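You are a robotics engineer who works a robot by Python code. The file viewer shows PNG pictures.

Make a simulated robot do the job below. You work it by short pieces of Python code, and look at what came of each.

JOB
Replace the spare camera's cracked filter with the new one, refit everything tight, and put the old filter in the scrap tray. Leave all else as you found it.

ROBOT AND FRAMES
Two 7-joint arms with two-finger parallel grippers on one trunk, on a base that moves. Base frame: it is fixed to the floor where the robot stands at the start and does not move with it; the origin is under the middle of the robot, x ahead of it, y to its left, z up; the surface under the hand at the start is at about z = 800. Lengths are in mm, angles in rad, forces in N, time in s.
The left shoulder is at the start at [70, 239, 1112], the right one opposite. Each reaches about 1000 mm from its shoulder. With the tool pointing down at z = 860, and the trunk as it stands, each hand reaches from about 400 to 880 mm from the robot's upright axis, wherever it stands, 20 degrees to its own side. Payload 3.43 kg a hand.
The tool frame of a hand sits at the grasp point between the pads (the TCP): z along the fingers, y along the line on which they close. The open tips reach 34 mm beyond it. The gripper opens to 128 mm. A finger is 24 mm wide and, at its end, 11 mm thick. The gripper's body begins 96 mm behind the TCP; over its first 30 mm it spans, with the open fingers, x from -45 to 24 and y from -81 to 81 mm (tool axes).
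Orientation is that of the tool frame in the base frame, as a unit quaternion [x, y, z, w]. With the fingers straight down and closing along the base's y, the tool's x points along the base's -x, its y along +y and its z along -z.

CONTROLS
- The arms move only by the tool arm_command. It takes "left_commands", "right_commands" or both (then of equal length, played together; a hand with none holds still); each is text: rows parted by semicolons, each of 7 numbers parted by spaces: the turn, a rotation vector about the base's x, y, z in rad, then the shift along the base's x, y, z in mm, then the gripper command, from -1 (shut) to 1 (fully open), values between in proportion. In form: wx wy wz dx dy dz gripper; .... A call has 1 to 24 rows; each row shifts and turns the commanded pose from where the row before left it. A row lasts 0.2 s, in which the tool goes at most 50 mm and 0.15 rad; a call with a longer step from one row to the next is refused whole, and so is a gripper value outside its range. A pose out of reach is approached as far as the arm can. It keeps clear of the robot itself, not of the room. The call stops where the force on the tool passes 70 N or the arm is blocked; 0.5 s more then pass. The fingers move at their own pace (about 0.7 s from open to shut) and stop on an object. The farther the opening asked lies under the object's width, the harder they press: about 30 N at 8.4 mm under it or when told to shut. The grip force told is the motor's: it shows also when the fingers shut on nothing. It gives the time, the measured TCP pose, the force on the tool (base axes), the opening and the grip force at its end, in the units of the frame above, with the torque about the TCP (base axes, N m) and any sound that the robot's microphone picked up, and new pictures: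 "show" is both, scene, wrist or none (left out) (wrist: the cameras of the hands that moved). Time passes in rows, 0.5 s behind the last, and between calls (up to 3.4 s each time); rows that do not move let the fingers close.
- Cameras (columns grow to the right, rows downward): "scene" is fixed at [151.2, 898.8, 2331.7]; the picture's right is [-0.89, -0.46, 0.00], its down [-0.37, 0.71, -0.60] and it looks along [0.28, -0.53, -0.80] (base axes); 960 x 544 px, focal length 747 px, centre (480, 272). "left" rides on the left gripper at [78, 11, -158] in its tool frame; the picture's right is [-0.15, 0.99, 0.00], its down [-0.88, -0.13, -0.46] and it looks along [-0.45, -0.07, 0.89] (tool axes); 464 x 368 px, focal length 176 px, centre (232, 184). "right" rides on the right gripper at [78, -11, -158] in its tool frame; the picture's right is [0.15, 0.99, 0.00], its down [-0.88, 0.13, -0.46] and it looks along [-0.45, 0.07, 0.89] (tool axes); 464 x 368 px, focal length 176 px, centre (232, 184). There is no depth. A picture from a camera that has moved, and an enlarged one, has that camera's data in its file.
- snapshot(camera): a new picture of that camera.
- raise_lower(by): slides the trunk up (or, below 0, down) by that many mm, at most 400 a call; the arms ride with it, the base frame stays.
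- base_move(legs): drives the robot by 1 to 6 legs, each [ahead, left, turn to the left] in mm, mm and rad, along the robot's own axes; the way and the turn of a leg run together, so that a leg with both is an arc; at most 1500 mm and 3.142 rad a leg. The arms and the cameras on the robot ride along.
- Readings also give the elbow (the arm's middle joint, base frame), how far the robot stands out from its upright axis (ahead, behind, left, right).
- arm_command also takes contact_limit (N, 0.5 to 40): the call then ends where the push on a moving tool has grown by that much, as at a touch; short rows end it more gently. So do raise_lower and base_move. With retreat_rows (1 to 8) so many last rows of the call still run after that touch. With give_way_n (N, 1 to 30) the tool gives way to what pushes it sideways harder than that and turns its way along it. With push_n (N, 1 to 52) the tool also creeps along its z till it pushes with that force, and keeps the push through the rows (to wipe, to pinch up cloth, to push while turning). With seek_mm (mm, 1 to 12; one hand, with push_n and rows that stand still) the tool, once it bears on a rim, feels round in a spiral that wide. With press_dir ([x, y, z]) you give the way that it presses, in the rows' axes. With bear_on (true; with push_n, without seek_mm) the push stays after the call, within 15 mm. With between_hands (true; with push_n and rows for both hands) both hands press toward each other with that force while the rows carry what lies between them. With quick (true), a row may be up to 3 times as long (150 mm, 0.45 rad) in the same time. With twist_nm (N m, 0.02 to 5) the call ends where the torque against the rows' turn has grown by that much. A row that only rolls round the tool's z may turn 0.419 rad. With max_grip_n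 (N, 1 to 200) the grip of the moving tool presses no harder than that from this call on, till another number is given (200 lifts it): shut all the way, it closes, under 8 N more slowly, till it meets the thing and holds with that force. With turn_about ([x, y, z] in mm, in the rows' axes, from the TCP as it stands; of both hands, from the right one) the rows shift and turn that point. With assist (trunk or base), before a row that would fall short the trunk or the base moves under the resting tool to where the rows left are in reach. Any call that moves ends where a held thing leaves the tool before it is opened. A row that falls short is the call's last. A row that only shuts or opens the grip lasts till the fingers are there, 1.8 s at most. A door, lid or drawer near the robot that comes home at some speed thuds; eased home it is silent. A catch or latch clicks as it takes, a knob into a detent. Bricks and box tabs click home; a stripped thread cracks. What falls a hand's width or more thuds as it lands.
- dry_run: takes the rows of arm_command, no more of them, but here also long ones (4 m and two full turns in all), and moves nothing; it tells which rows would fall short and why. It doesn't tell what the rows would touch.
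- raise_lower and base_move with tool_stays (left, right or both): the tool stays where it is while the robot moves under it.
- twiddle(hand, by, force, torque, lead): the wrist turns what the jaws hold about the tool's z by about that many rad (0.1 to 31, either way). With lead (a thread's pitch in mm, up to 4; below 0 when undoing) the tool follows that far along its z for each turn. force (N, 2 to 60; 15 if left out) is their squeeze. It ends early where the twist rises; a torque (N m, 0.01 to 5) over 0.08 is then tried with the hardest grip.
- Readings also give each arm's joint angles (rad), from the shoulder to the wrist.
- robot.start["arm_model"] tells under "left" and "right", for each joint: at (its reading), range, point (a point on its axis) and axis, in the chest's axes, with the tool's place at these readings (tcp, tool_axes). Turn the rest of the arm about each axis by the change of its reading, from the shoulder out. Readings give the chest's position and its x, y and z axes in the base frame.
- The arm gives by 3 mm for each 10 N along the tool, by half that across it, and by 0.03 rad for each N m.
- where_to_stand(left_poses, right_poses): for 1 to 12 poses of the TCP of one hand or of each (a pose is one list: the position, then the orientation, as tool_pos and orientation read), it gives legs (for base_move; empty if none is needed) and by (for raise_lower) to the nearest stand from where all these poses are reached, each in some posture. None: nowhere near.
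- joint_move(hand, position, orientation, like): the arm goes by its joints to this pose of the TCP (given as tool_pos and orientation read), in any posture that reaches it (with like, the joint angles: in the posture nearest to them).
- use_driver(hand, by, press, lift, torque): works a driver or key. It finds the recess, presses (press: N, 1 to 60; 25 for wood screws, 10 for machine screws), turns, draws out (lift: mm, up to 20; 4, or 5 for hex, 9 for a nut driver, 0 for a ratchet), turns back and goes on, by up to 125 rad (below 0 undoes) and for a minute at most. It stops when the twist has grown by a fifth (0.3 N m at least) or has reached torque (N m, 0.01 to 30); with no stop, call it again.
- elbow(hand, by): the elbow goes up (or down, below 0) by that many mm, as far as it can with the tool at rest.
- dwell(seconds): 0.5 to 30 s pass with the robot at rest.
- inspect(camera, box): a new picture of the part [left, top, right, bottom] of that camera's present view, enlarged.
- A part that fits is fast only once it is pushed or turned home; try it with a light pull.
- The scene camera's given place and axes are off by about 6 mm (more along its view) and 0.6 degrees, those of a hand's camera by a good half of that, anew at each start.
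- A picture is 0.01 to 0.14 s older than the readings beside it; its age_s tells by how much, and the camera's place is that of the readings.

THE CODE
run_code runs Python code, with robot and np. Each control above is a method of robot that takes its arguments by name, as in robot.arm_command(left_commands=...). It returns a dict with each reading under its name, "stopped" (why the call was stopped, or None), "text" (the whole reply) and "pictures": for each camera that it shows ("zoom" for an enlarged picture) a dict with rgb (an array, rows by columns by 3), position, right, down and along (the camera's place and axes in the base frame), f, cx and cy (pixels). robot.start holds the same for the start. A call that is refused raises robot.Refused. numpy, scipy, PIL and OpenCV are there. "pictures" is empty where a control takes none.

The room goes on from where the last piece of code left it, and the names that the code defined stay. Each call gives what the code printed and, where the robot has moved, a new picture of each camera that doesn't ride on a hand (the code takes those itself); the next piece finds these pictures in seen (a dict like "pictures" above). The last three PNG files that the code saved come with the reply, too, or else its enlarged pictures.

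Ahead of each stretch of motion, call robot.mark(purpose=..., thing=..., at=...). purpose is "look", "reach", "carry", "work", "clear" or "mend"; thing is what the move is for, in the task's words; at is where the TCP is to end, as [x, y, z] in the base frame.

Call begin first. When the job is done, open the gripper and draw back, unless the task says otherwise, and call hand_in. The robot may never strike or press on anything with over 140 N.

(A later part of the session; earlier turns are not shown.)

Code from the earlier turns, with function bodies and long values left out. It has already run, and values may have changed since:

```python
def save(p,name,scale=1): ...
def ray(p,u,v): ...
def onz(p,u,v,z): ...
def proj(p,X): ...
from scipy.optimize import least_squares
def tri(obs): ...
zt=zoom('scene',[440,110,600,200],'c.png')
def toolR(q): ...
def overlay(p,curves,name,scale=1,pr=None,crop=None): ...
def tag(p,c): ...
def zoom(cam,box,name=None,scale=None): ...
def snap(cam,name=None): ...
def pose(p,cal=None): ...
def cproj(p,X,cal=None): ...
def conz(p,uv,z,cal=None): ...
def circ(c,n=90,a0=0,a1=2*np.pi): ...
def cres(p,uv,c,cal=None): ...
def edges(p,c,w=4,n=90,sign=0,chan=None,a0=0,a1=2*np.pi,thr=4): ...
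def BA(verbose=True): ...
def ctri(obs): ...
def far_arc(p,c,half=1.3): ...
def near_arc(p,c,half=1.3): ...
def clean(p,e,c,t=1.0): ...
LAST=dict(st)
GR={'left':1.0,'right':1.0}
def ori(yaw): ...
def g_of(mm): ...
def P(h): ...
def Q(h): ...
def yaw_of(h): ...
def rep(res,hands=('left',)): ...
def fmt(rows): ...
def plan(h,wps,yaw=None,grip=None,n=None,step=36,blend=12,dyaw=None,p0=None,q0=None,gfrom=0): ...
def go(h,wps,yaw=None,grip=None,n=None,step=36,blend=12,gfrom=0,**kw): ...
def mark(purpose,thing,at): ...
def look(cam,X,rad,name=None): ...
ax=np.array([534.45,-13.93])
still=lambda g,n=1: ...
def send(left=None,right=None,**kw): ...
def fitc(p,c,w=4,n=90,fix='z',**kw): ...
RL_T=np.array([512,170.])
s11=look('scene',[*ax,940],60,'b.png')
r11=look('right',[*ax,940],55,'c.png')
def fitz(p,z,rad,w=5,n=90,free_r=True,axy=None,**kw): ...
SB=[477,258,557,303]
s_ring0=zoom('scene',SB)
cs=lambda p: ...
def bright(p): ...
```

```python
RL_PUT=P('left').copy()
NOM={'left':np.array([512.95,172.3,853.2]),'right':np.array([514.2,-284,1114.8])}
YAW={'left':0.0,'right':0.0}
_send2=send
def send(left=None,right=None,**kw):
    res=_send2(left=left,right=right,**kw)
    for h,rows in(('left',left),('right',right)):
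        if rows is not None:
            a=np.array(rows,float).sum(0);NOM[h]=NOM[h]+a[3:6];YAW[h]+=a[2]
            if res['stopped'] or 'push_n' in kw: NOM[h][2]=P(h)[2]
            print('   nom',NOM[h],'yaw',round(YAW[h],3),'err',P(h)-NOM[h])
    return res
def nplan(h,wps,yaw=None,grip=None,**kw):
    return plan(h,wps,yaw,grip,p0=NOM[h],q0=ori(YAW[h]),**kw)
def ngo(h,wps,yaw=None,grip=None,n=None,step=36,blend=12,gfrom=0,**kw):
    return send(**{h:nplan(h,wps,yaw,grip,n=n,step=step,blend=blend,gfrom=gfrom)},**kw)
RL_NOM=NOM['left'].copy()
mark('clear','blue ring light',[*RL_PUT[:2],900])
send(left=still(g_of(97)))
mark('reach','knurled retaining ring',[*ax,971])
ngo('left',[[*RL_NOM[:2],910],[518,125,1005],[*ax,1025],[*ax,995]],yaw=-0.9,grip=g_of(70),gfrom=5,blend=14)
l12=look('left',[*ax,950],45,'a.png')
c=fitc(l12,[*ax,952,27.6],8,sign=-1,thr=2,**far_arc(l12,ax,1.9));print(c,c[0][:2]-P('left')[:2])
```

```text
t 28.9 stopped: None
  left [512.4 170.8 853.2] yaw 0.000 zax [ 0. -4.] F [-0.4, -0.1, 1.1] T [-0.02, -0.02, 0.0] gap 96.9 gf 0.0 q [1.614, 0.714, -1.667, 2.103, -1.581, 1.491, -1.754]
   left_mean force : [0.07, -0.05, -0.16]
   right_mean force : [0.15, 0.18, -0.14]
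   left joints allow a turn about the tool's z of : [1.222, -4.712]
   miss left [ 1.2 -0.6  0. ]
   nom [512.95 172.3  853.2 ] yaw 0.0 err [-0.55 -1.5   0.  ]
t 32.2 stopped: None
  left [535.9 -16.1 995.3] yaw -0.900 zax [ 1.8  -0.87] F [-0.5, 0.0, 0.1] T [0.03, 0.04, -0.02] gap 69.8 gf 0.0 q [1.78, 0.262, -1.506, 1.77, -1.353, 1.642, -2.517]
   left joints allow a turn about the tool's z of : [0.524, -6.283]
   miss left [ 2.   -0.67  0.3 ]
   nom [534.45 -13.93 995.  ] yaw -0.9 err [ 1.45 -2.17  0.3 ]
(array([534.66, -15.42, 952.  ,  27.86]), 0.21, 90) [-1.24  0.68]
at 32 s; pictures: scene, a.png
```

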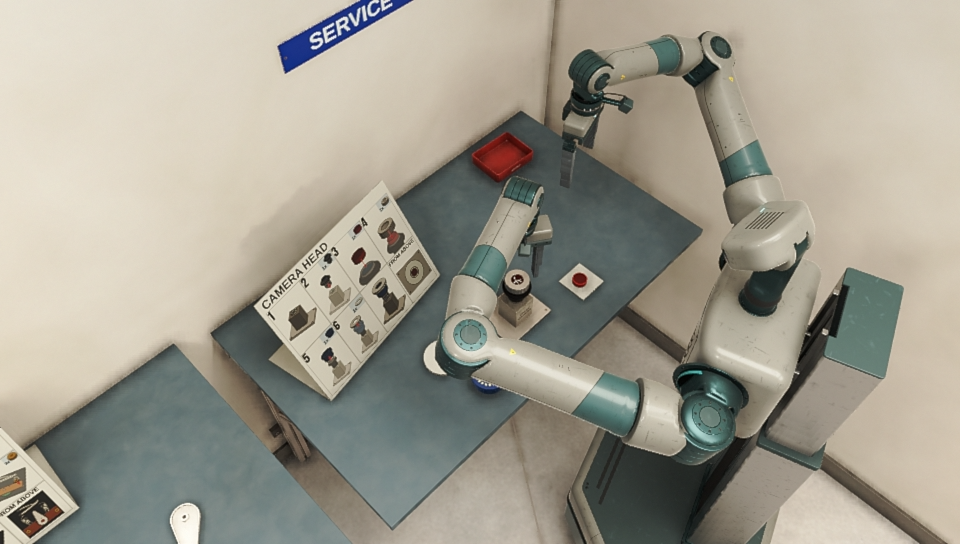

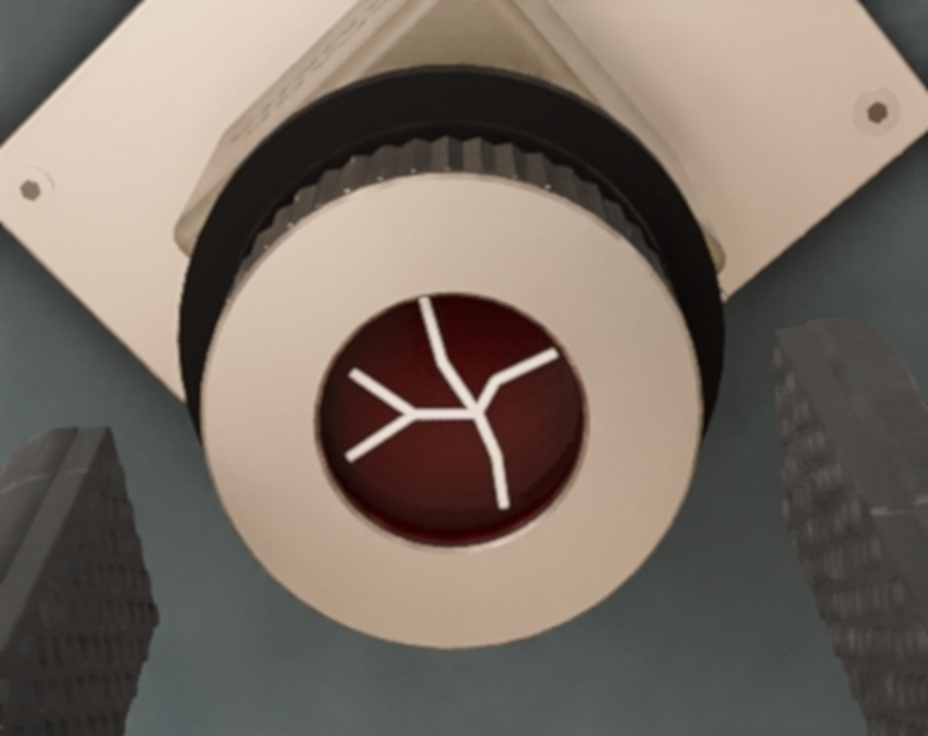

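```python
ngo('left',[[ax[0]-1.0,ax[1]+0.7,971]],grip=g_of(65),step=14)
l13=look('left',[*ax,950],45)
c=fitc(l13,[*ax,952,27.8],8,sign=-1,thr=2,**far_arc(l13,ax,1.3));print(c,c[0][:2]-P('left')[:2])
send(left=still(-1,1))
l14=look('left',[*ax,950],45,'a.png')
c=fitc(l14,[*ax,952,27.8],8,sign=-1,thr=2,**far_arc(l14,ax,1.1));print(c,c[0][:2]-P('left')[:2])
RING_GRASP=P('left').copy();RING_NOM=NOM['left'].copy()
if np.linalg.norm(LAST['left_contact_force'])<10:
    mark('work','knurled retaining ring, unscrew',[*ax,975])
    send(left=[[0,0,0.05,0,0,0,-1]]*2+[[0,0,0.1,0,0,0.03,-1]]*5,twist_nm=1.2)
    l15=look('left',[*ax,950],45,'b.png');s15=zoom('scene',SB,'c.png')
```

```text
t 33.1 stopped: None
  left [533.6 -15.1 971.3] yaw -0.900 zax [0. 0.] F [0.1, 0.1, -0.6] T [0.0, -0.01, -0.01] gap 65.0 gf 0.0 q [1.747, 0.267, -1.525, 1.794, -1.388, 1.62, -2.505]
   left joints allow a turn about the tool's z of : [0.524, -6.109]
   miss left [-1.3  0.3 -0. ]
   nom [533.45 -13.23 971.  ] yaw -0.9 err [ 0.15 -1.87  0.3 ]
(array([534.71, -15.97, 952.  ,  27.61]), 0.1, 90) [ 1.11 -0.87]
t 34.1 stopped: None
  left [533.9 -14.8 971.3] yaw -0.900 zax [0. 0.] F [0.9, 1.6, 0.3] T [-0.03, -0.01, 0.0] gap 54.7 gf 30.0 q [1.747, 0.267, -1.525, 1.792, -1.388, 1.621, -2.506]
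   left_mean force : [0.3, 0.96, -0.05]
   right_mean force : [-0.13, 0.05, -0.12]
   left joints allow a turn about the tool's z of : [0.524, -6.109]
   miss left [0.3 0.3 0. ]
   nom [533.45 -13.23 971.  ] yaw -0.9 err [ 0.45 -1.57  0.3 ]
(array([534.76, -16.05, 952.  ,  27.64]), 0.1, 90) [ 0.86 -1.25]
t 36.1 stopped: None
  left [535.2 -13.7 971.5] yaw -0.303 zax [0. 0.] F [2.7, 4.0, 0.3] T [-0.06, -0.02, -0.02] gap 54.7 gf 29.8 q [1.77, 0.267, -1.553, 1.794, -1.374, 1.595, -1.915]
   left joints allow a turn about the tool's z of : [1.047, -5.585]
   miss left [1.3  1.1  0.05]
   nom [533.45 -13.23 971.15] yaw -0.3 err [ 1.75 -0.47  0.35]
at 36 s; pictures: scene, a.png, b.png, c.png
```

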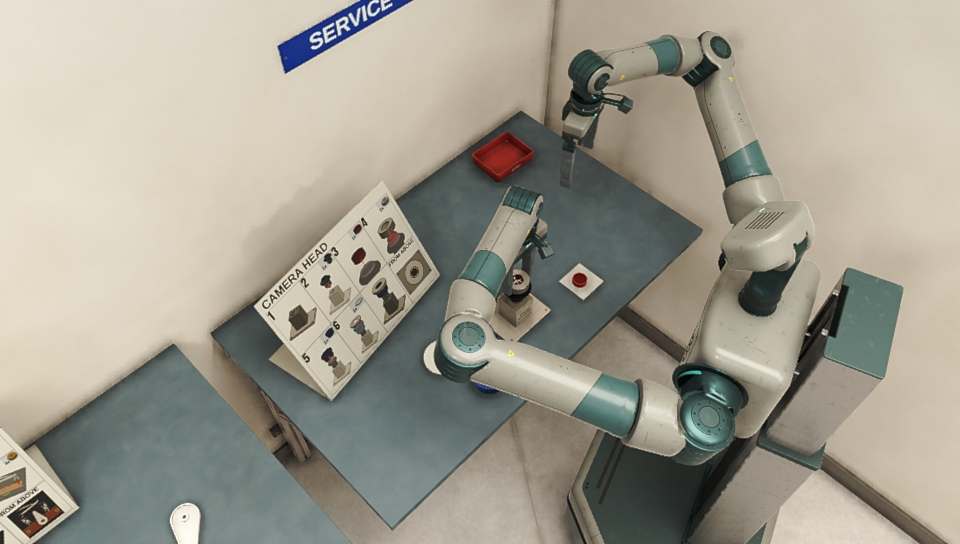

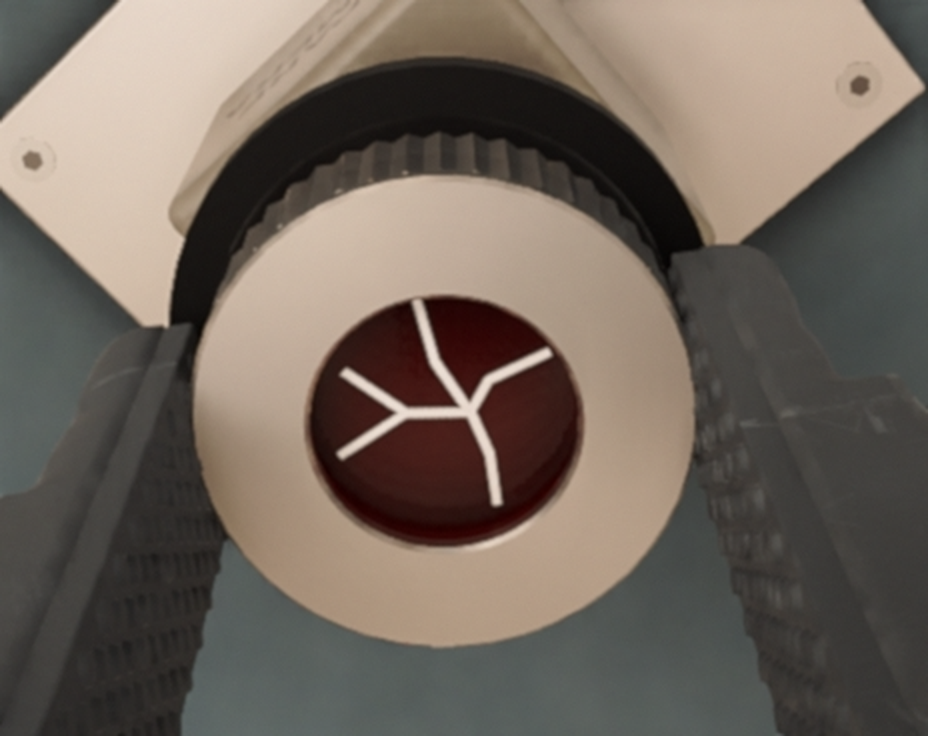

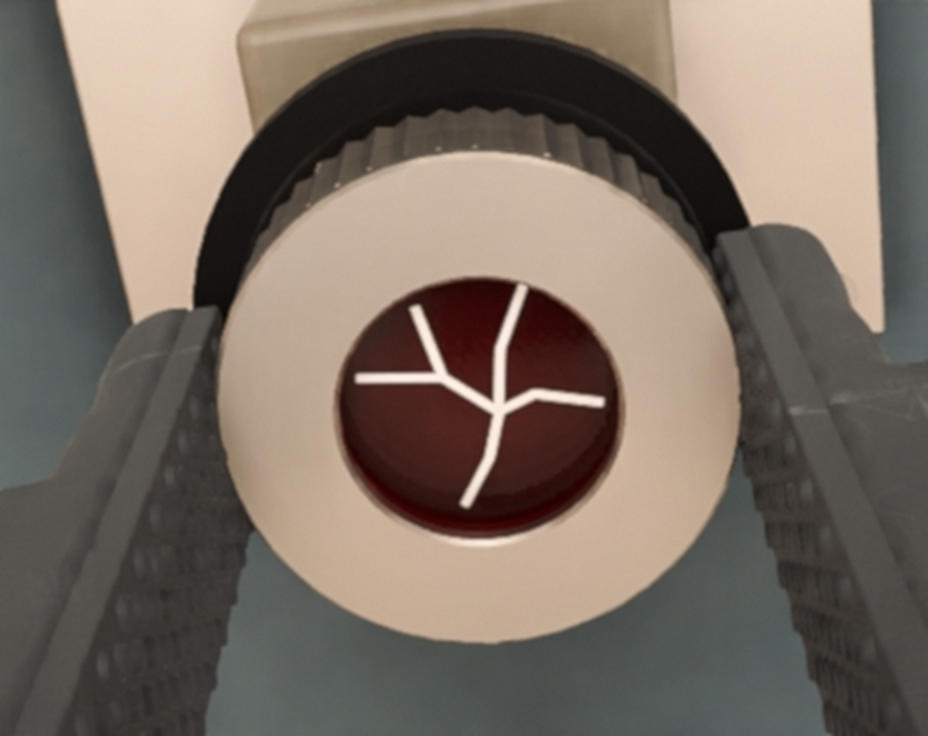

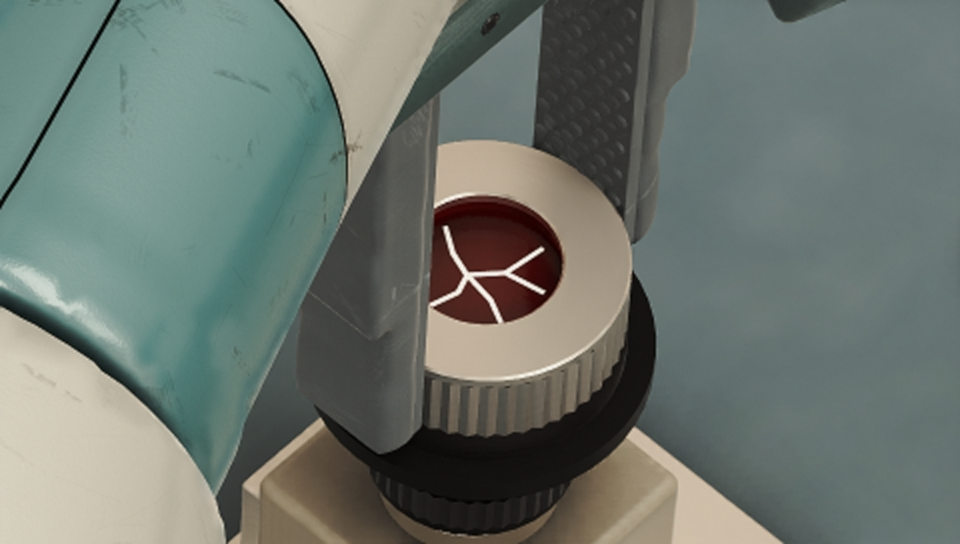

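```python
res=rep(robot.twiddle(hand='left',by=-19,force=20,lead=-1.5));print(res['text'][:600])
l16=look('left',[*ax,955],45,'a.png');s16=zoom('scene',SB,'b.png');r16=look('right',[*ax,945],55,'c.png')
```

```text
t 83.1 stopped: it has come off its thread and is still held
  left [533.3 -15.6 981.7] yaw 2.995 zax [-9.25 10.71] F [-0.6, 0.1, 0.0] T [-0.01, 0.03, -0.01] gap 54.9 gf 17.7 q [2.007, 0.236, -1.831, 1.775, -1.173, 1.361, 1.292]
   fingers rolled : -19.007
   strokes : 7
time: 83.1
left_tool_pos: [533.3, -15.6, 981.7]
left_orientation: [0.997, -0.073, -0.005, -0.005]
left_contact_force: [-0.6, 0.1, 0.0]
left_torque: [-0.01, 0.03, -0.01]
left_finger_gap: 54.9
left_gripper_force: 17.7
left_joint angles: [2.007, 0.236, -1.831, 1.775, -1.173, 1.361, 1.292]
left_elbow: [459.6, 309.6, 1280.9]
right_tool_pos: [514.7, -283.9, 1116.3]
right_orientation: [0.0, 1.0, 0.0, -0.001]
right_contact_force: [0.1, 0.2, -1.0]
right_torque: [0.01, 0.02, -0.02]
right_finger_gap: 128.0
right_gripper_force: 0.1
right_joint angles: [2.094, 0.887, -1.593, 1.899, -1.127, 1.819, -2.077]
r
at 83 s; pictures: scene, a.png, b.png, c.png
```

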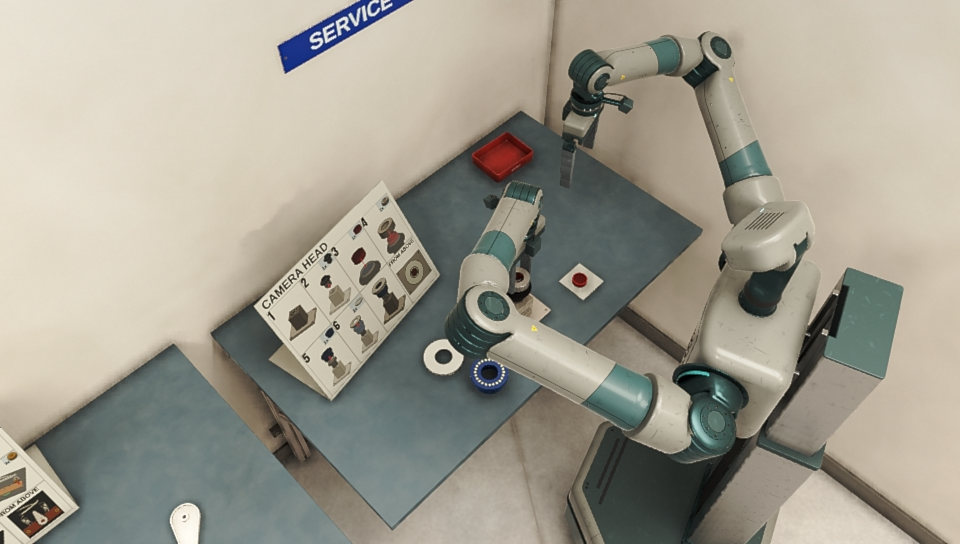

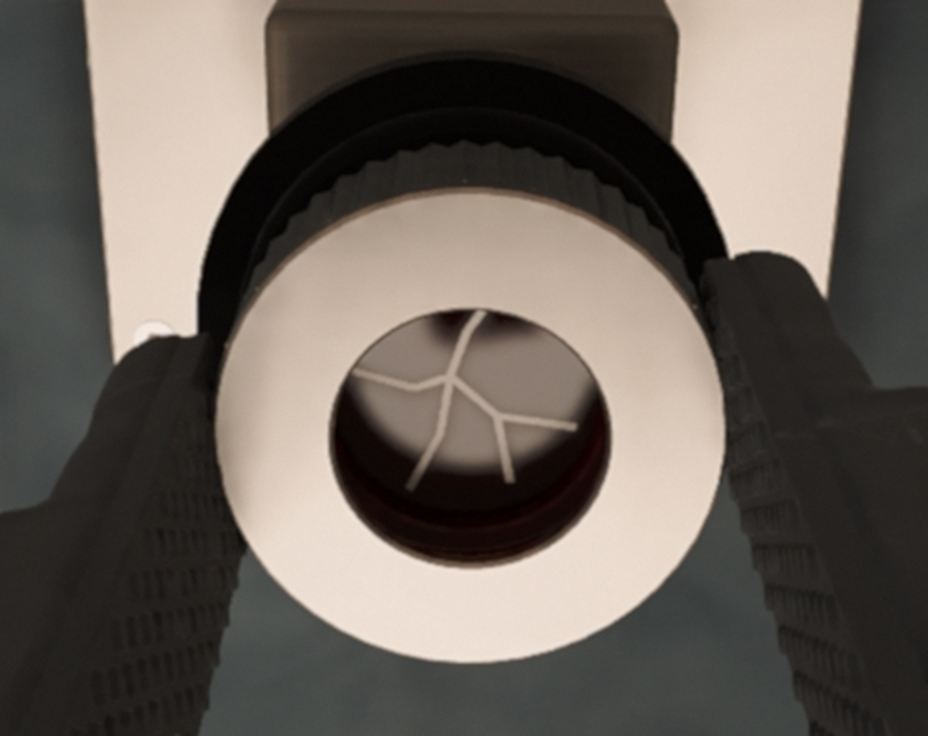

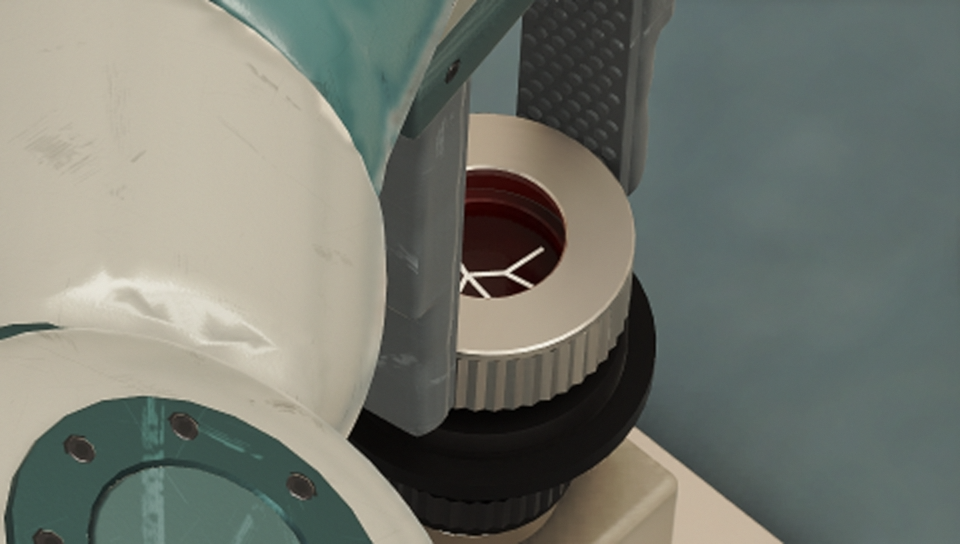

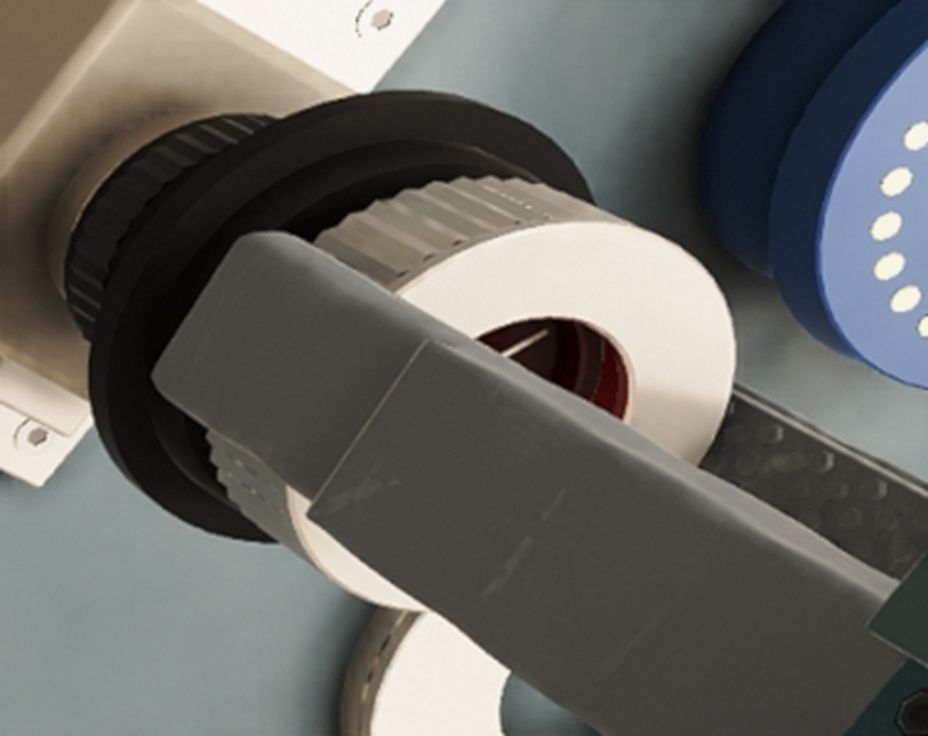

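```python
RING_OFF=P('left').copy();RING_OFFQ=Q('left')
c=fitc(l16,[*ax,961,27.63],8,fix='r',sign=-1,thr=2,**far_arc(l16,ax,1.5));print('ring in hand',c,c[0][:3]-P('left'))
print('scene',fitz(s16,961,27.62,8,sign=-1,free_r=False,thr=2,a0=-2.9,a1=-1.1))
RING_IN_HAND=Q('left').inv().apply(c[0][:3]-P('left'))
GR['left']=-1;NOM['left']=P('left').copy();YAW['left']=yaw_of('left')
LPARK=np.array([540,215,1030.])
mark('carry','knurled retaining ring, hold it aside',LPARK)
send(left=[[0,0,0,0,0,4,-1]]*4,contact_limit=8)
if LAST['stopped'] is None:
    mark('reach','cracked filter',[*ax,976])
    p=NOM['left']
    send(left=nplan('left',[[p[0],p[1]+5,1022],LPARK],n=9)+still(-1,2),right=still(1,1)+nplan('right',[[ax[0],ax[1]-25,1040],[*ax,1002]],grip=g_of(56),n=10))
    r17=look('right',[*ax,945],40,'a.png');s17=zoom('scene',SB,'b.png');l17=look('left',[*ax,940],48,'c.png')
```

```text
ring in hand (array([530.69, -15.05, 958.86,  27.63]), 0.08, 90) [ -2.61   0.55 -22.84]
scene (array([534.45, -13.93, 961.42,  27.62]), 0.5, 90)
t 84.3 stopped: None
  left [533.5 -13.6 997.5] yaw 2.995 zax [-11.09  12.85] F [-0.9, 0.6, -1.0] T [-0.01, 0.03, -0.02] gap 54.3 gf 29.3 q [2.025, 0.237, -1.815, 1.759, -1.148, 1.388, 1.278]
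   left joints allow a turn about the tool's z of : [4.363, -2.269]
   miss left [ 0.2  2.  -0.2]
   nom [533.3 -15.6 997.7] yaw 2.995 err [ 0.2  2.  -0.2]
t 87.8 stopped: None
  left [ 541.3  216.1 1028.8] yaw 2.995 zax [-11.39   8.86] F [0.4, -0.4, -0.3] T [-0.01, 0.0, 0.02] gap 54.3 gf 29.7 q [2.096, 0.737, -1.848, 1.929, -1.18, 1.536, 0.983]
  right [ 533.1  -15.3 1003.7] yaw 0.000 zax [-2.  0.] F [-0.8, 0.7, -0.2] T [-0.01, 0.0, 0.03] gap 56.0 gf 0.3 q [1.922, 0.326, -1.663, 1.812, -1.243, 1.513, -1.681]
   left joints allow a turn about the tool's z of : [4.014, -2.269]
   right joints allow a turn about the tool's z of : [5.236, -1.396]
   miss left [ 1.1 -0.9 -1. ]
   miss right [-1.75 -1.47  0.2 ]
   nom [ 540.  215. 1030.] yaw 2.995 err [ 1.3  1.1 -1.2]
   nom [ 534.45  -13.93 1002.  ] yaw 0.0 err [-1.35 -1.37  1.7 ]
at 88 s; pictures: scene, a.png, b.png, c.png
```

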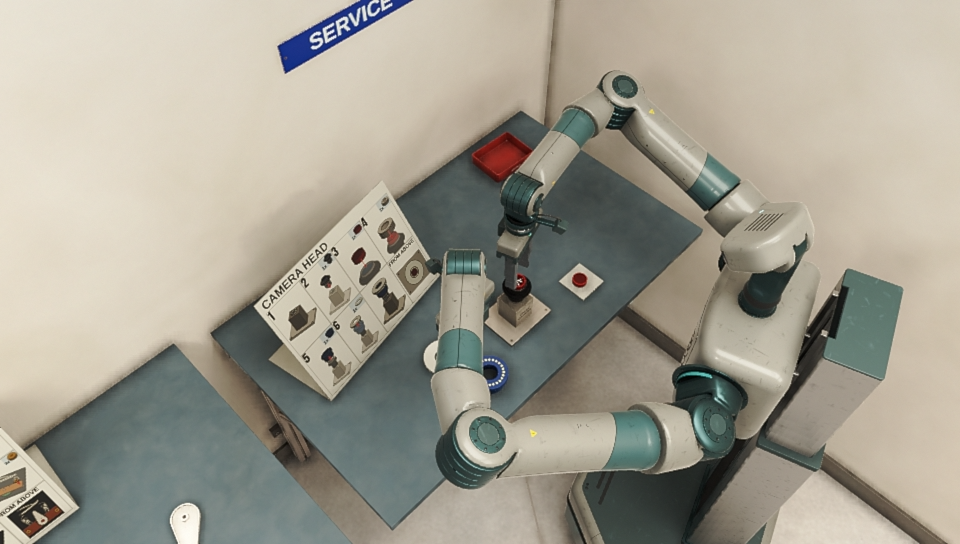

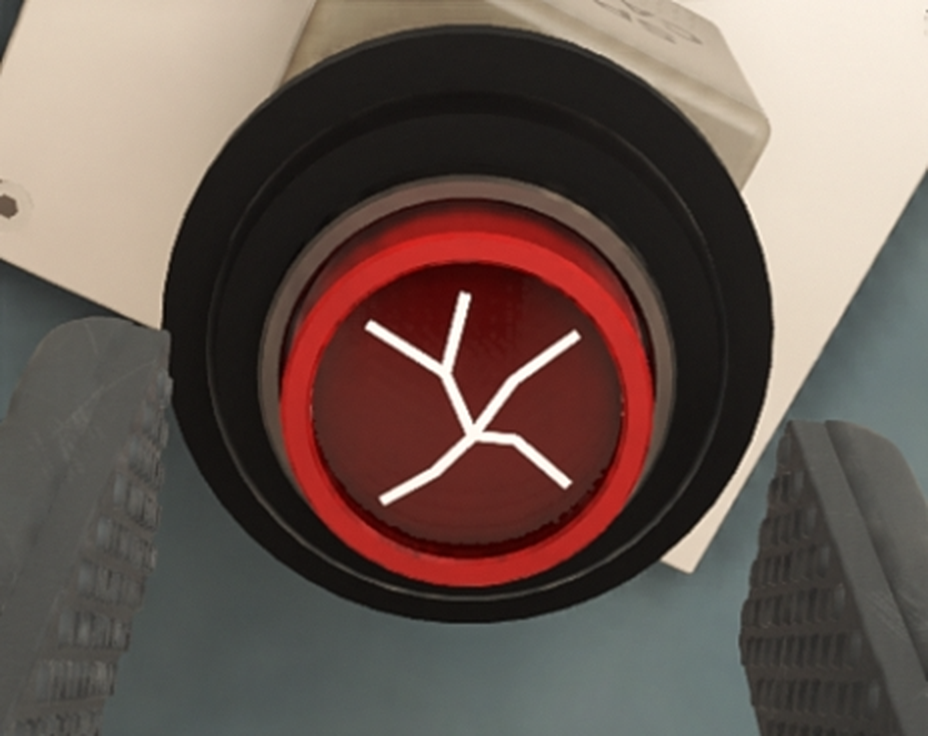

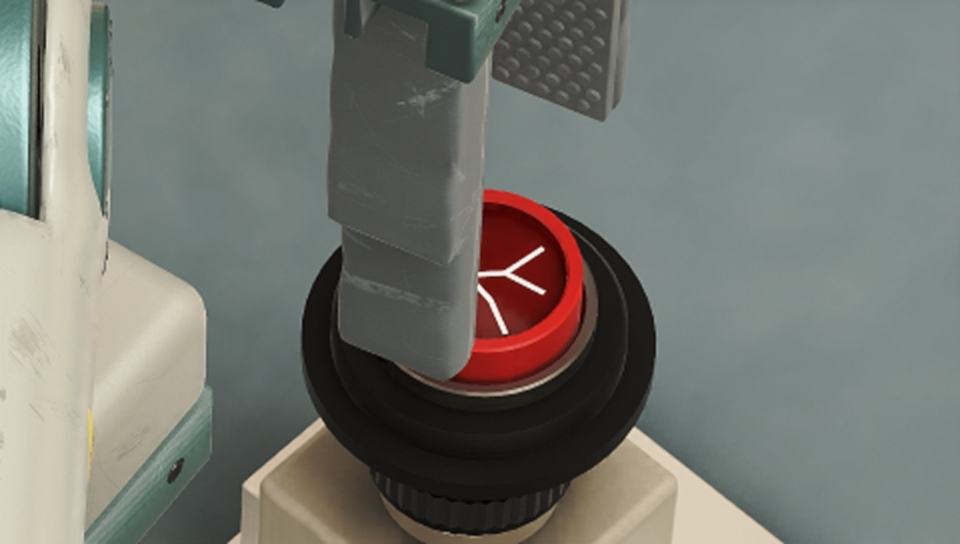

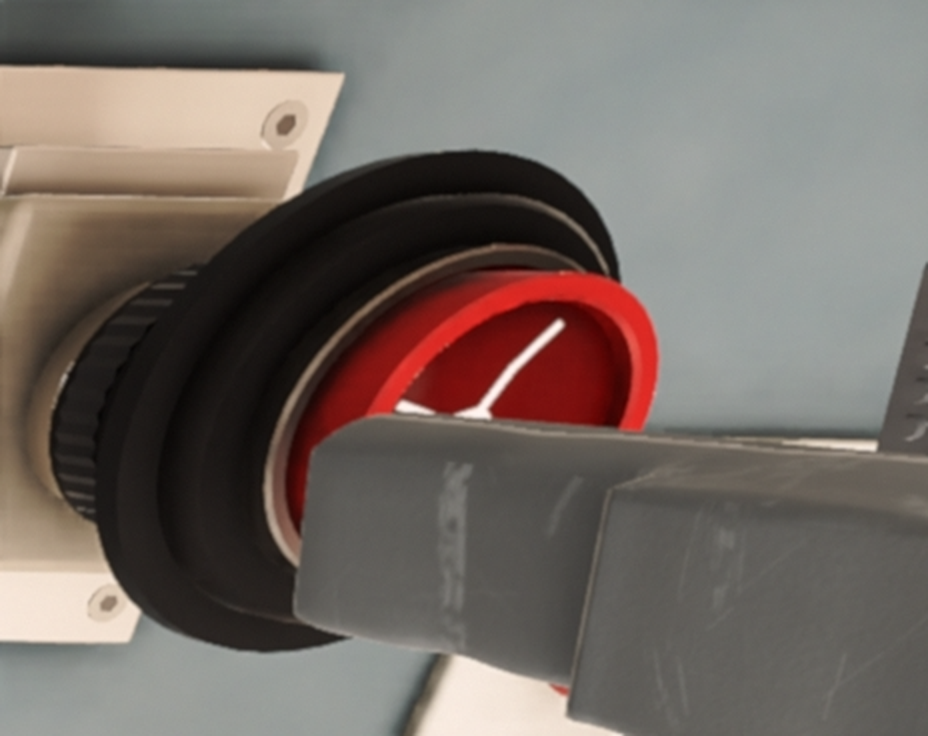

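```python
RED=[1,-.5,-.5]
print('scene top',fitz(s17,949,19,8,sign=-1,chan=RED,free_r=False,thr=2,a0=-2.6,a1=-1.1))
print('scene collar',fitz(s17,939,22.3,8,sign=-1,free_r=False,thr=2,a0=1.7,a1=3.4))
c=fitc(r17,[*ax,949,19],8,sign=-1,chan=RED,thr=2,**far_arc(r17,ax,1.6));print(c,c[0][:2]-P('right')[:2])
c2=fitc(r17,[*c[0][:2],939,22.3],6,sign=-1,thr=2,**near_arc(r17,ax,1.9));print(c2)
cs=lambda xy:[circ([*xy,949,19],50),circ([*xy,939,22.3],50),circ([*xy,939,20],50)]
overlay(r17,cs(c[0][:2]),'a.png',2,cproj);overlay(s17,cs(ax),'b.png',2,cproj,crop=[500,250,1400,1050]);overlay(l17,cs(ax),'c.png',2,cproj)
for n,uv in dict(tray1=(192,268),tray2=(402,130),tray3=(561,246),tray4=(346,394)).items(): print(n,conz(zt,uv,830))
print(conz(zt,(346,440),800))
```

```text
scene top (array([534.45, -13.93, 948.83,  19.  ]), 0.11, 90)
scene collar (array([534.45, -13.93, 939.05,  22.3 ]), 0.1, 90)
(array([535.25, -13.73, 949.  ,  18.93]), 0.1, 90) [2.15 1.57]
(array([535.18, -13.8 , 939.  ,  22.08]), 0.11, 90)
tray1 [ 864.66 -427.22  830.  ]
tray2 [ 816.98 -554.85  830.  ]
tray3 [ 716.45 -518.29  830.  ]
tray4 [ 764.9  -387.56  830.  ]
[ 764.1  -387.12  800.  ]
at 88 s; pictures: a.png, b.png, c.png
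```

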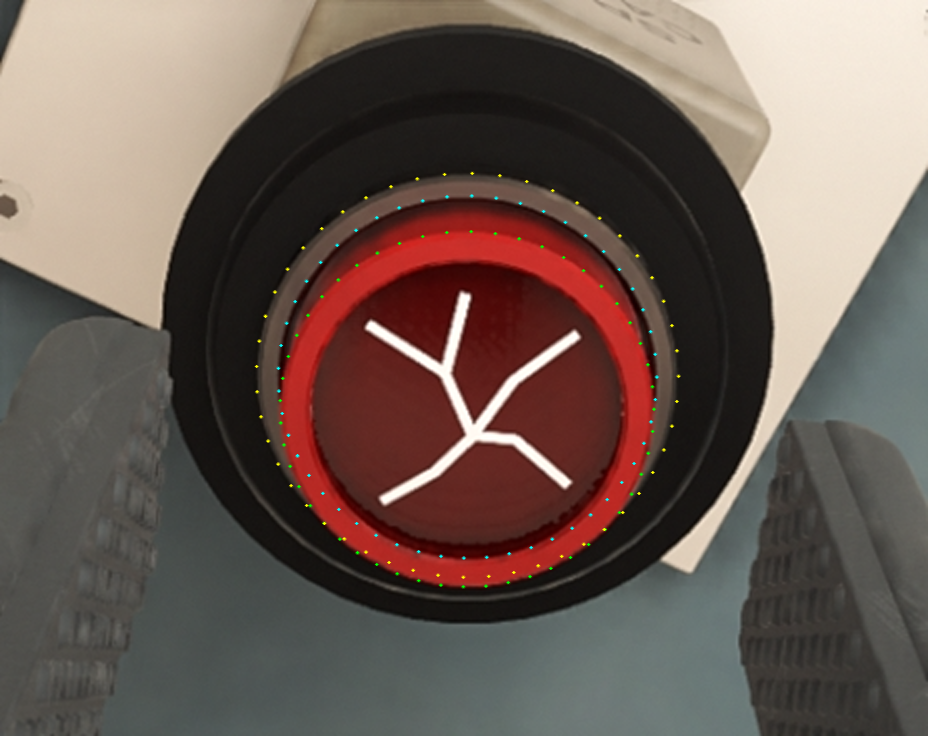

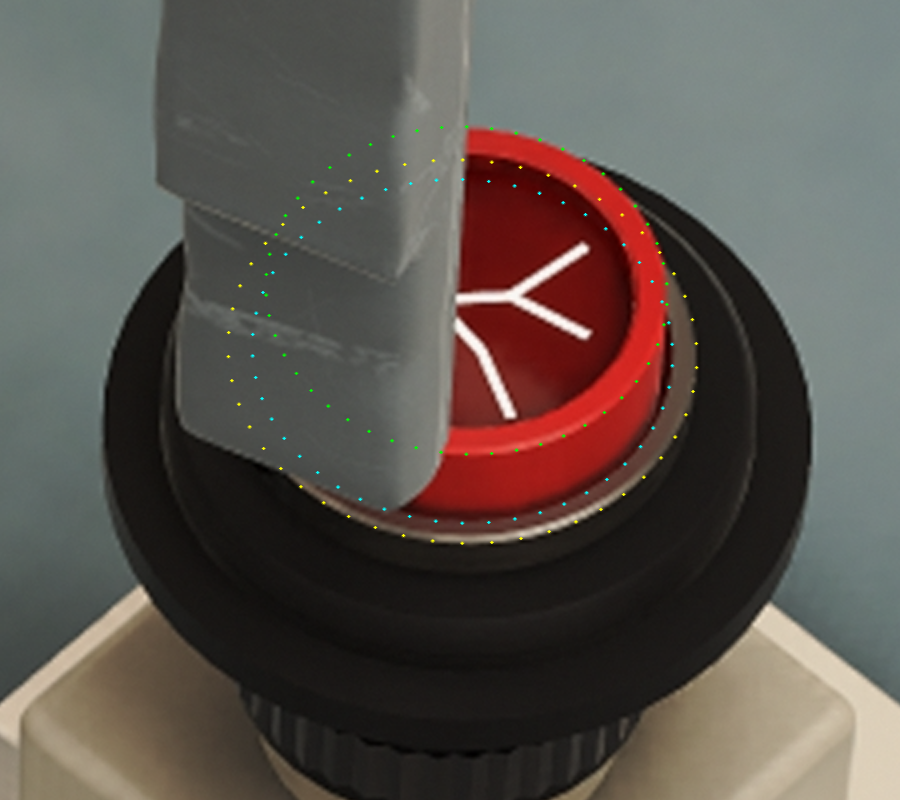

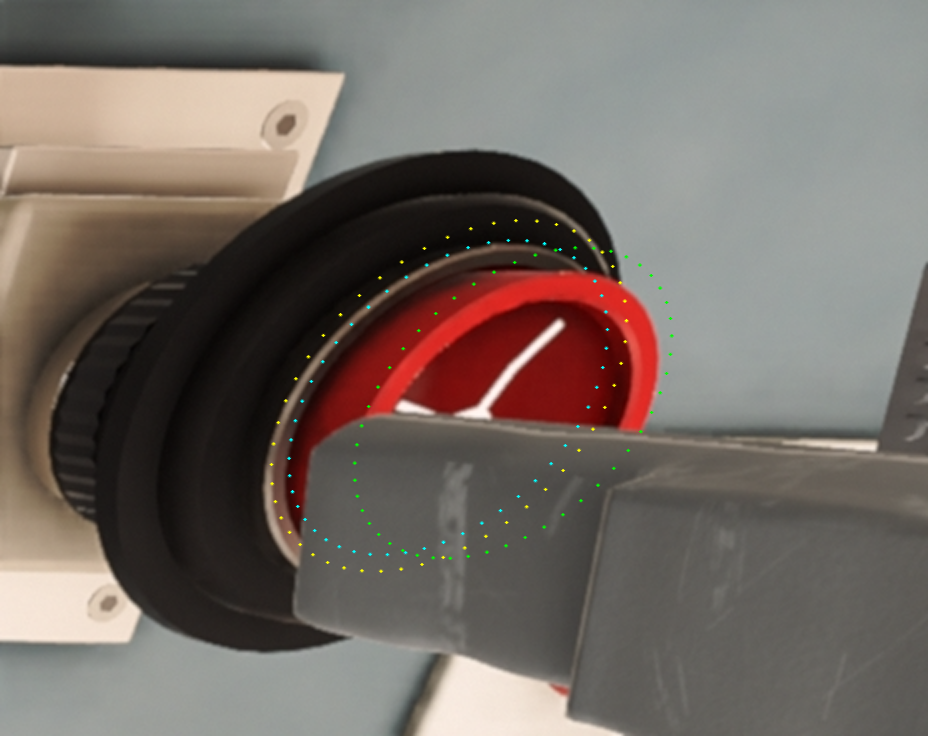

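```python
ngo('right',[NOM['right']+[1.6,1.5,-28.3]],grip=g_of(47),step=14)
r18=look('right',[*ax,945],40)
c=fitc(r18,[*ax,949,18.95],8,fix='r',sign=-1,chan=RED,thr=2,**far_arc(r18,ax,1.6));print(c,c[0][:3]-P('right'))
o=c[0][:3]-P('right')
if abs(o[1])<1.5 and abs(o[0])<2.5 and -28.5<o[2]<-24.5:
    send(right=still(-1,1),max_grip_n=15)
    r19=look('right',[*ax,945],40,'a.png');s19=zoom('scene',SB,'b.png')
    c=fitc(r19,[*ax,949,18.95],8,fix='r',sign=-1,chan=RED,thr=2,**far_arc(r19,ax,1.4));print(c,c[0][:3]-P('right'))
    OLD_GRASP=P('right').copy();OLD_NOM=NOM['right'].copy()
    if LAST['right_finger_gap']<39:
        mark('carry','cracked filter, to the scrap tray',[780,-468,843])
        send(right=[[0,0,0,0,0,2,-1]]*3+[[0,0,0,0,0,4,-1]]*2,contact_limit=10)
        s20=zoom('scene',SB,'c.png')
TRAY=np.array([780,-468.])
rows=nplan('right',[[ax[0]+6,ax[1]-14,1005],[745,-405,965],[*TRAY,910],[*TRAY,851]],yaw=-0.5,blend=18,step=45)
print(len(rows),robot.dry_run(right_commands=fmt(rows+[[0,0,0,0,0,-12,-1]]))['text'])
```

```text
t 88.9 stopped: None
  right [537.3 -13.5 973.5] yaw 0.000 zax [-6.  0.] F [-0.4, 0.1, -0.8] T [-0.01, 0.01, -0.01] gap 47.3 gf 0.0 q [1.88, 0.325, -1.686, 1.822, -1.29, 1.485, -1.672]
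   right joints allow a turn about the tool's z of : [5.236, -1.396]
   miss right [ 2.6  0.3 -1.9]
   nom [536.05 -12.43 973.7 ] yaw 0.0 err [ 1.25 -1.07 -0.2 ]
(array([536.72, -13.83, 945.18,  18.95]), 0.19, 90) [ -0.58  -0.33 -28.32]
t 89.5 stopped: None
  right [536.9 -13.9 973.4] yaw -0.002 zax [-8.   -3.99] F [-0.1, -3.2, -0.7] T [-0.07, -0.01, -0.05] gap 43.9 gf 14.7 q [1.88, 0.323, -1.688, 1.822, -1.29, 1.487, -1.67]
   left_mean force : [0.02, 0.14, -0.46]
   right_mean force : [0.17, -1.13, -0.12]
   right joints allow a turn about the tool's z of : [5.236, -1.396]
   miss right [-0.4 -0.4 -0.1]
   nom [536.05 -12.43 973.7 ] yaw 0.0 err [ 0.85 -1.47 -0.3 ]
(array([536.4 , -13.13, 944.49,  18.95]), 0.19, 90) [ -0.5    0.77 -28.91]
16 every row is in reach
at 90 s; pictures: scene, a.png, b.png
```

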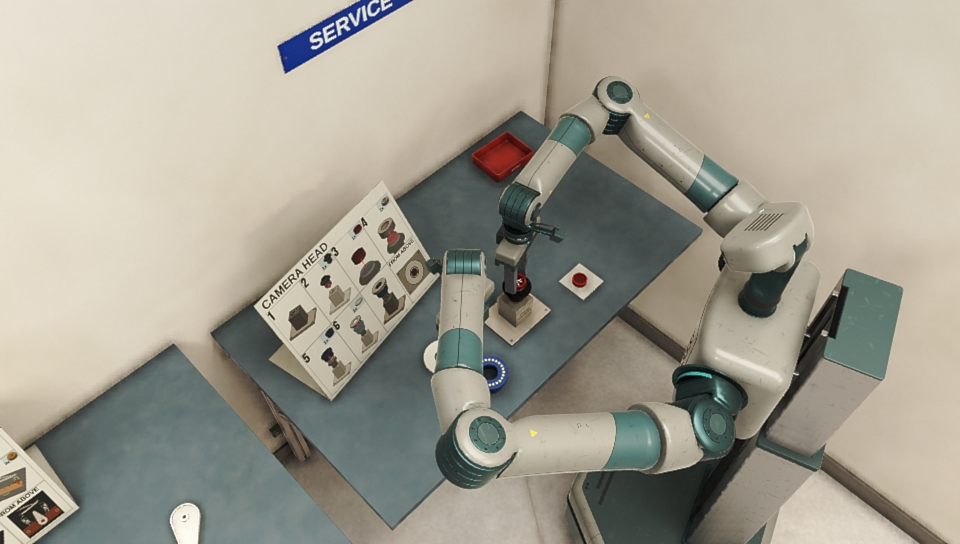

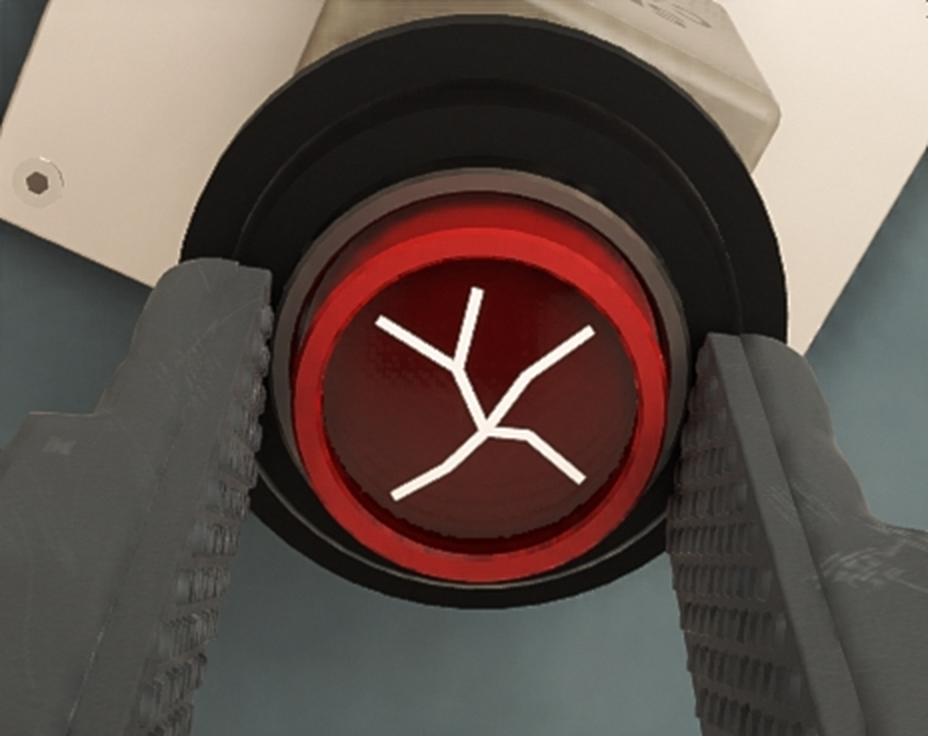

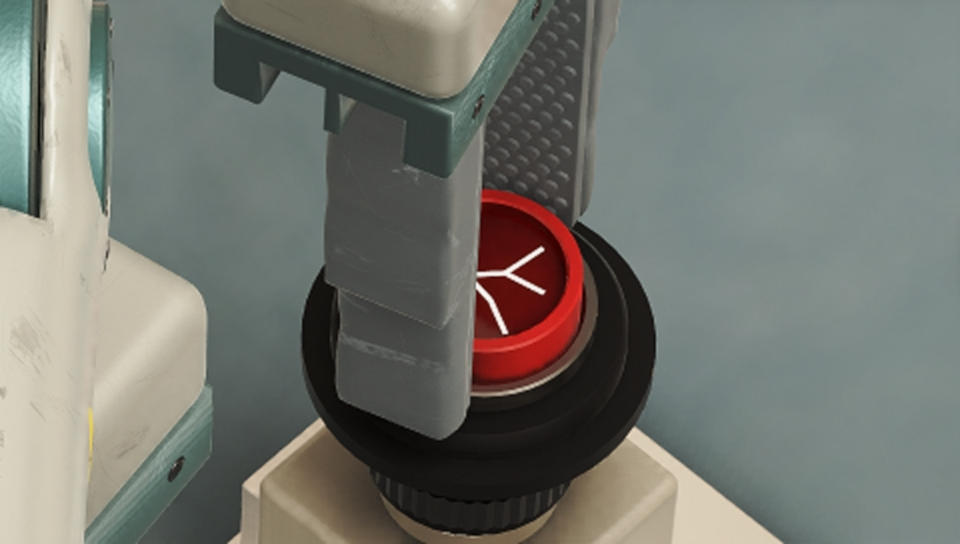

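```python
mark('mend','cracked filter',[*ax,976.5])
send(right=still(g_of(47))+[[0,-0.003,0,-0.4,-0.1,2.8,g_of(47)],[0,0,0,0,0,0,g_of(47)]]+still(-1),max_grip_n=15)
r19=look('right',[*ax,945],40,'a.png');s19=zoom('scene',SB,'b.png')
c=fitc(r19,[*ax,949,18.95],8,sign=-1,chan=RED,thr=2,**far_arc(r19,ax,1.2));print(c,c[0][:3]-P('right'))
OLD_GRASP=P('right').copy();OLD_NOM=NOM['right'].copy()
if 33<LAST['right_finger_gap']<39:
    mark('carry','cracked filter, to the scrap tray',[780,-468,843])
    send(right=[[0,0,0,0,0,2,-1]]*3+[[0,0,0,0,0,4,-1]]*2,contact_limit=10)
    s20=zoom('scene',SB,'c.png')
```

```text
t 91.5 stopped: None
  right [536.  -13.5 977.2] yaw -0.004 zax [ 4.   -2.01] F [-0.5, -0.5, -0.5] T [-0.06, -0.03, 0.0] gap 37.1 gf 14.9 q [1.885, 0.325, -1.684, 1.831, -1.293, 1.487, -1.662]
   left_mean force : [-0.13, 0.0, -0.74]
   right_mean force : [0.06, -0.11, 0.08]
   right joints allow a turn about the tool's z of : [5.236, -1.396]
   miss right [-0.5  0.5  1. ]
   nom [535.65 -12.53 976.5 ] yaw 0.0 err [ 0.35 -0.97  0.7 ]
(array([533.85, -12.29, 949.  ,  18.67]), 0.21, 90) [ -2.15   1.21 -28.2 ]
t 93.0 stopped: None
  right [535.8 -13.4 991.9] yaw -0.004 zax [ 6.   -0.01] F [0.0, 0.4, -0.6] T [-0.01, -0.01, 0.0] gap 37.1 gf 14.3 q [1.901, 0.323, -1.669, 1.819, -1.274, 1.504, -1.669]
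   right joints allow a turn about the tool's z of : [5.236, -1.396]
   miss right [-0.2  0.1  0.7]
   nom [535.65 -12.53 990.5 ] yaw 0.0 err [ 0.15 -0.87  1.4 ]
at 93 s; pictures: scene, a.png, b.png, c.png
```

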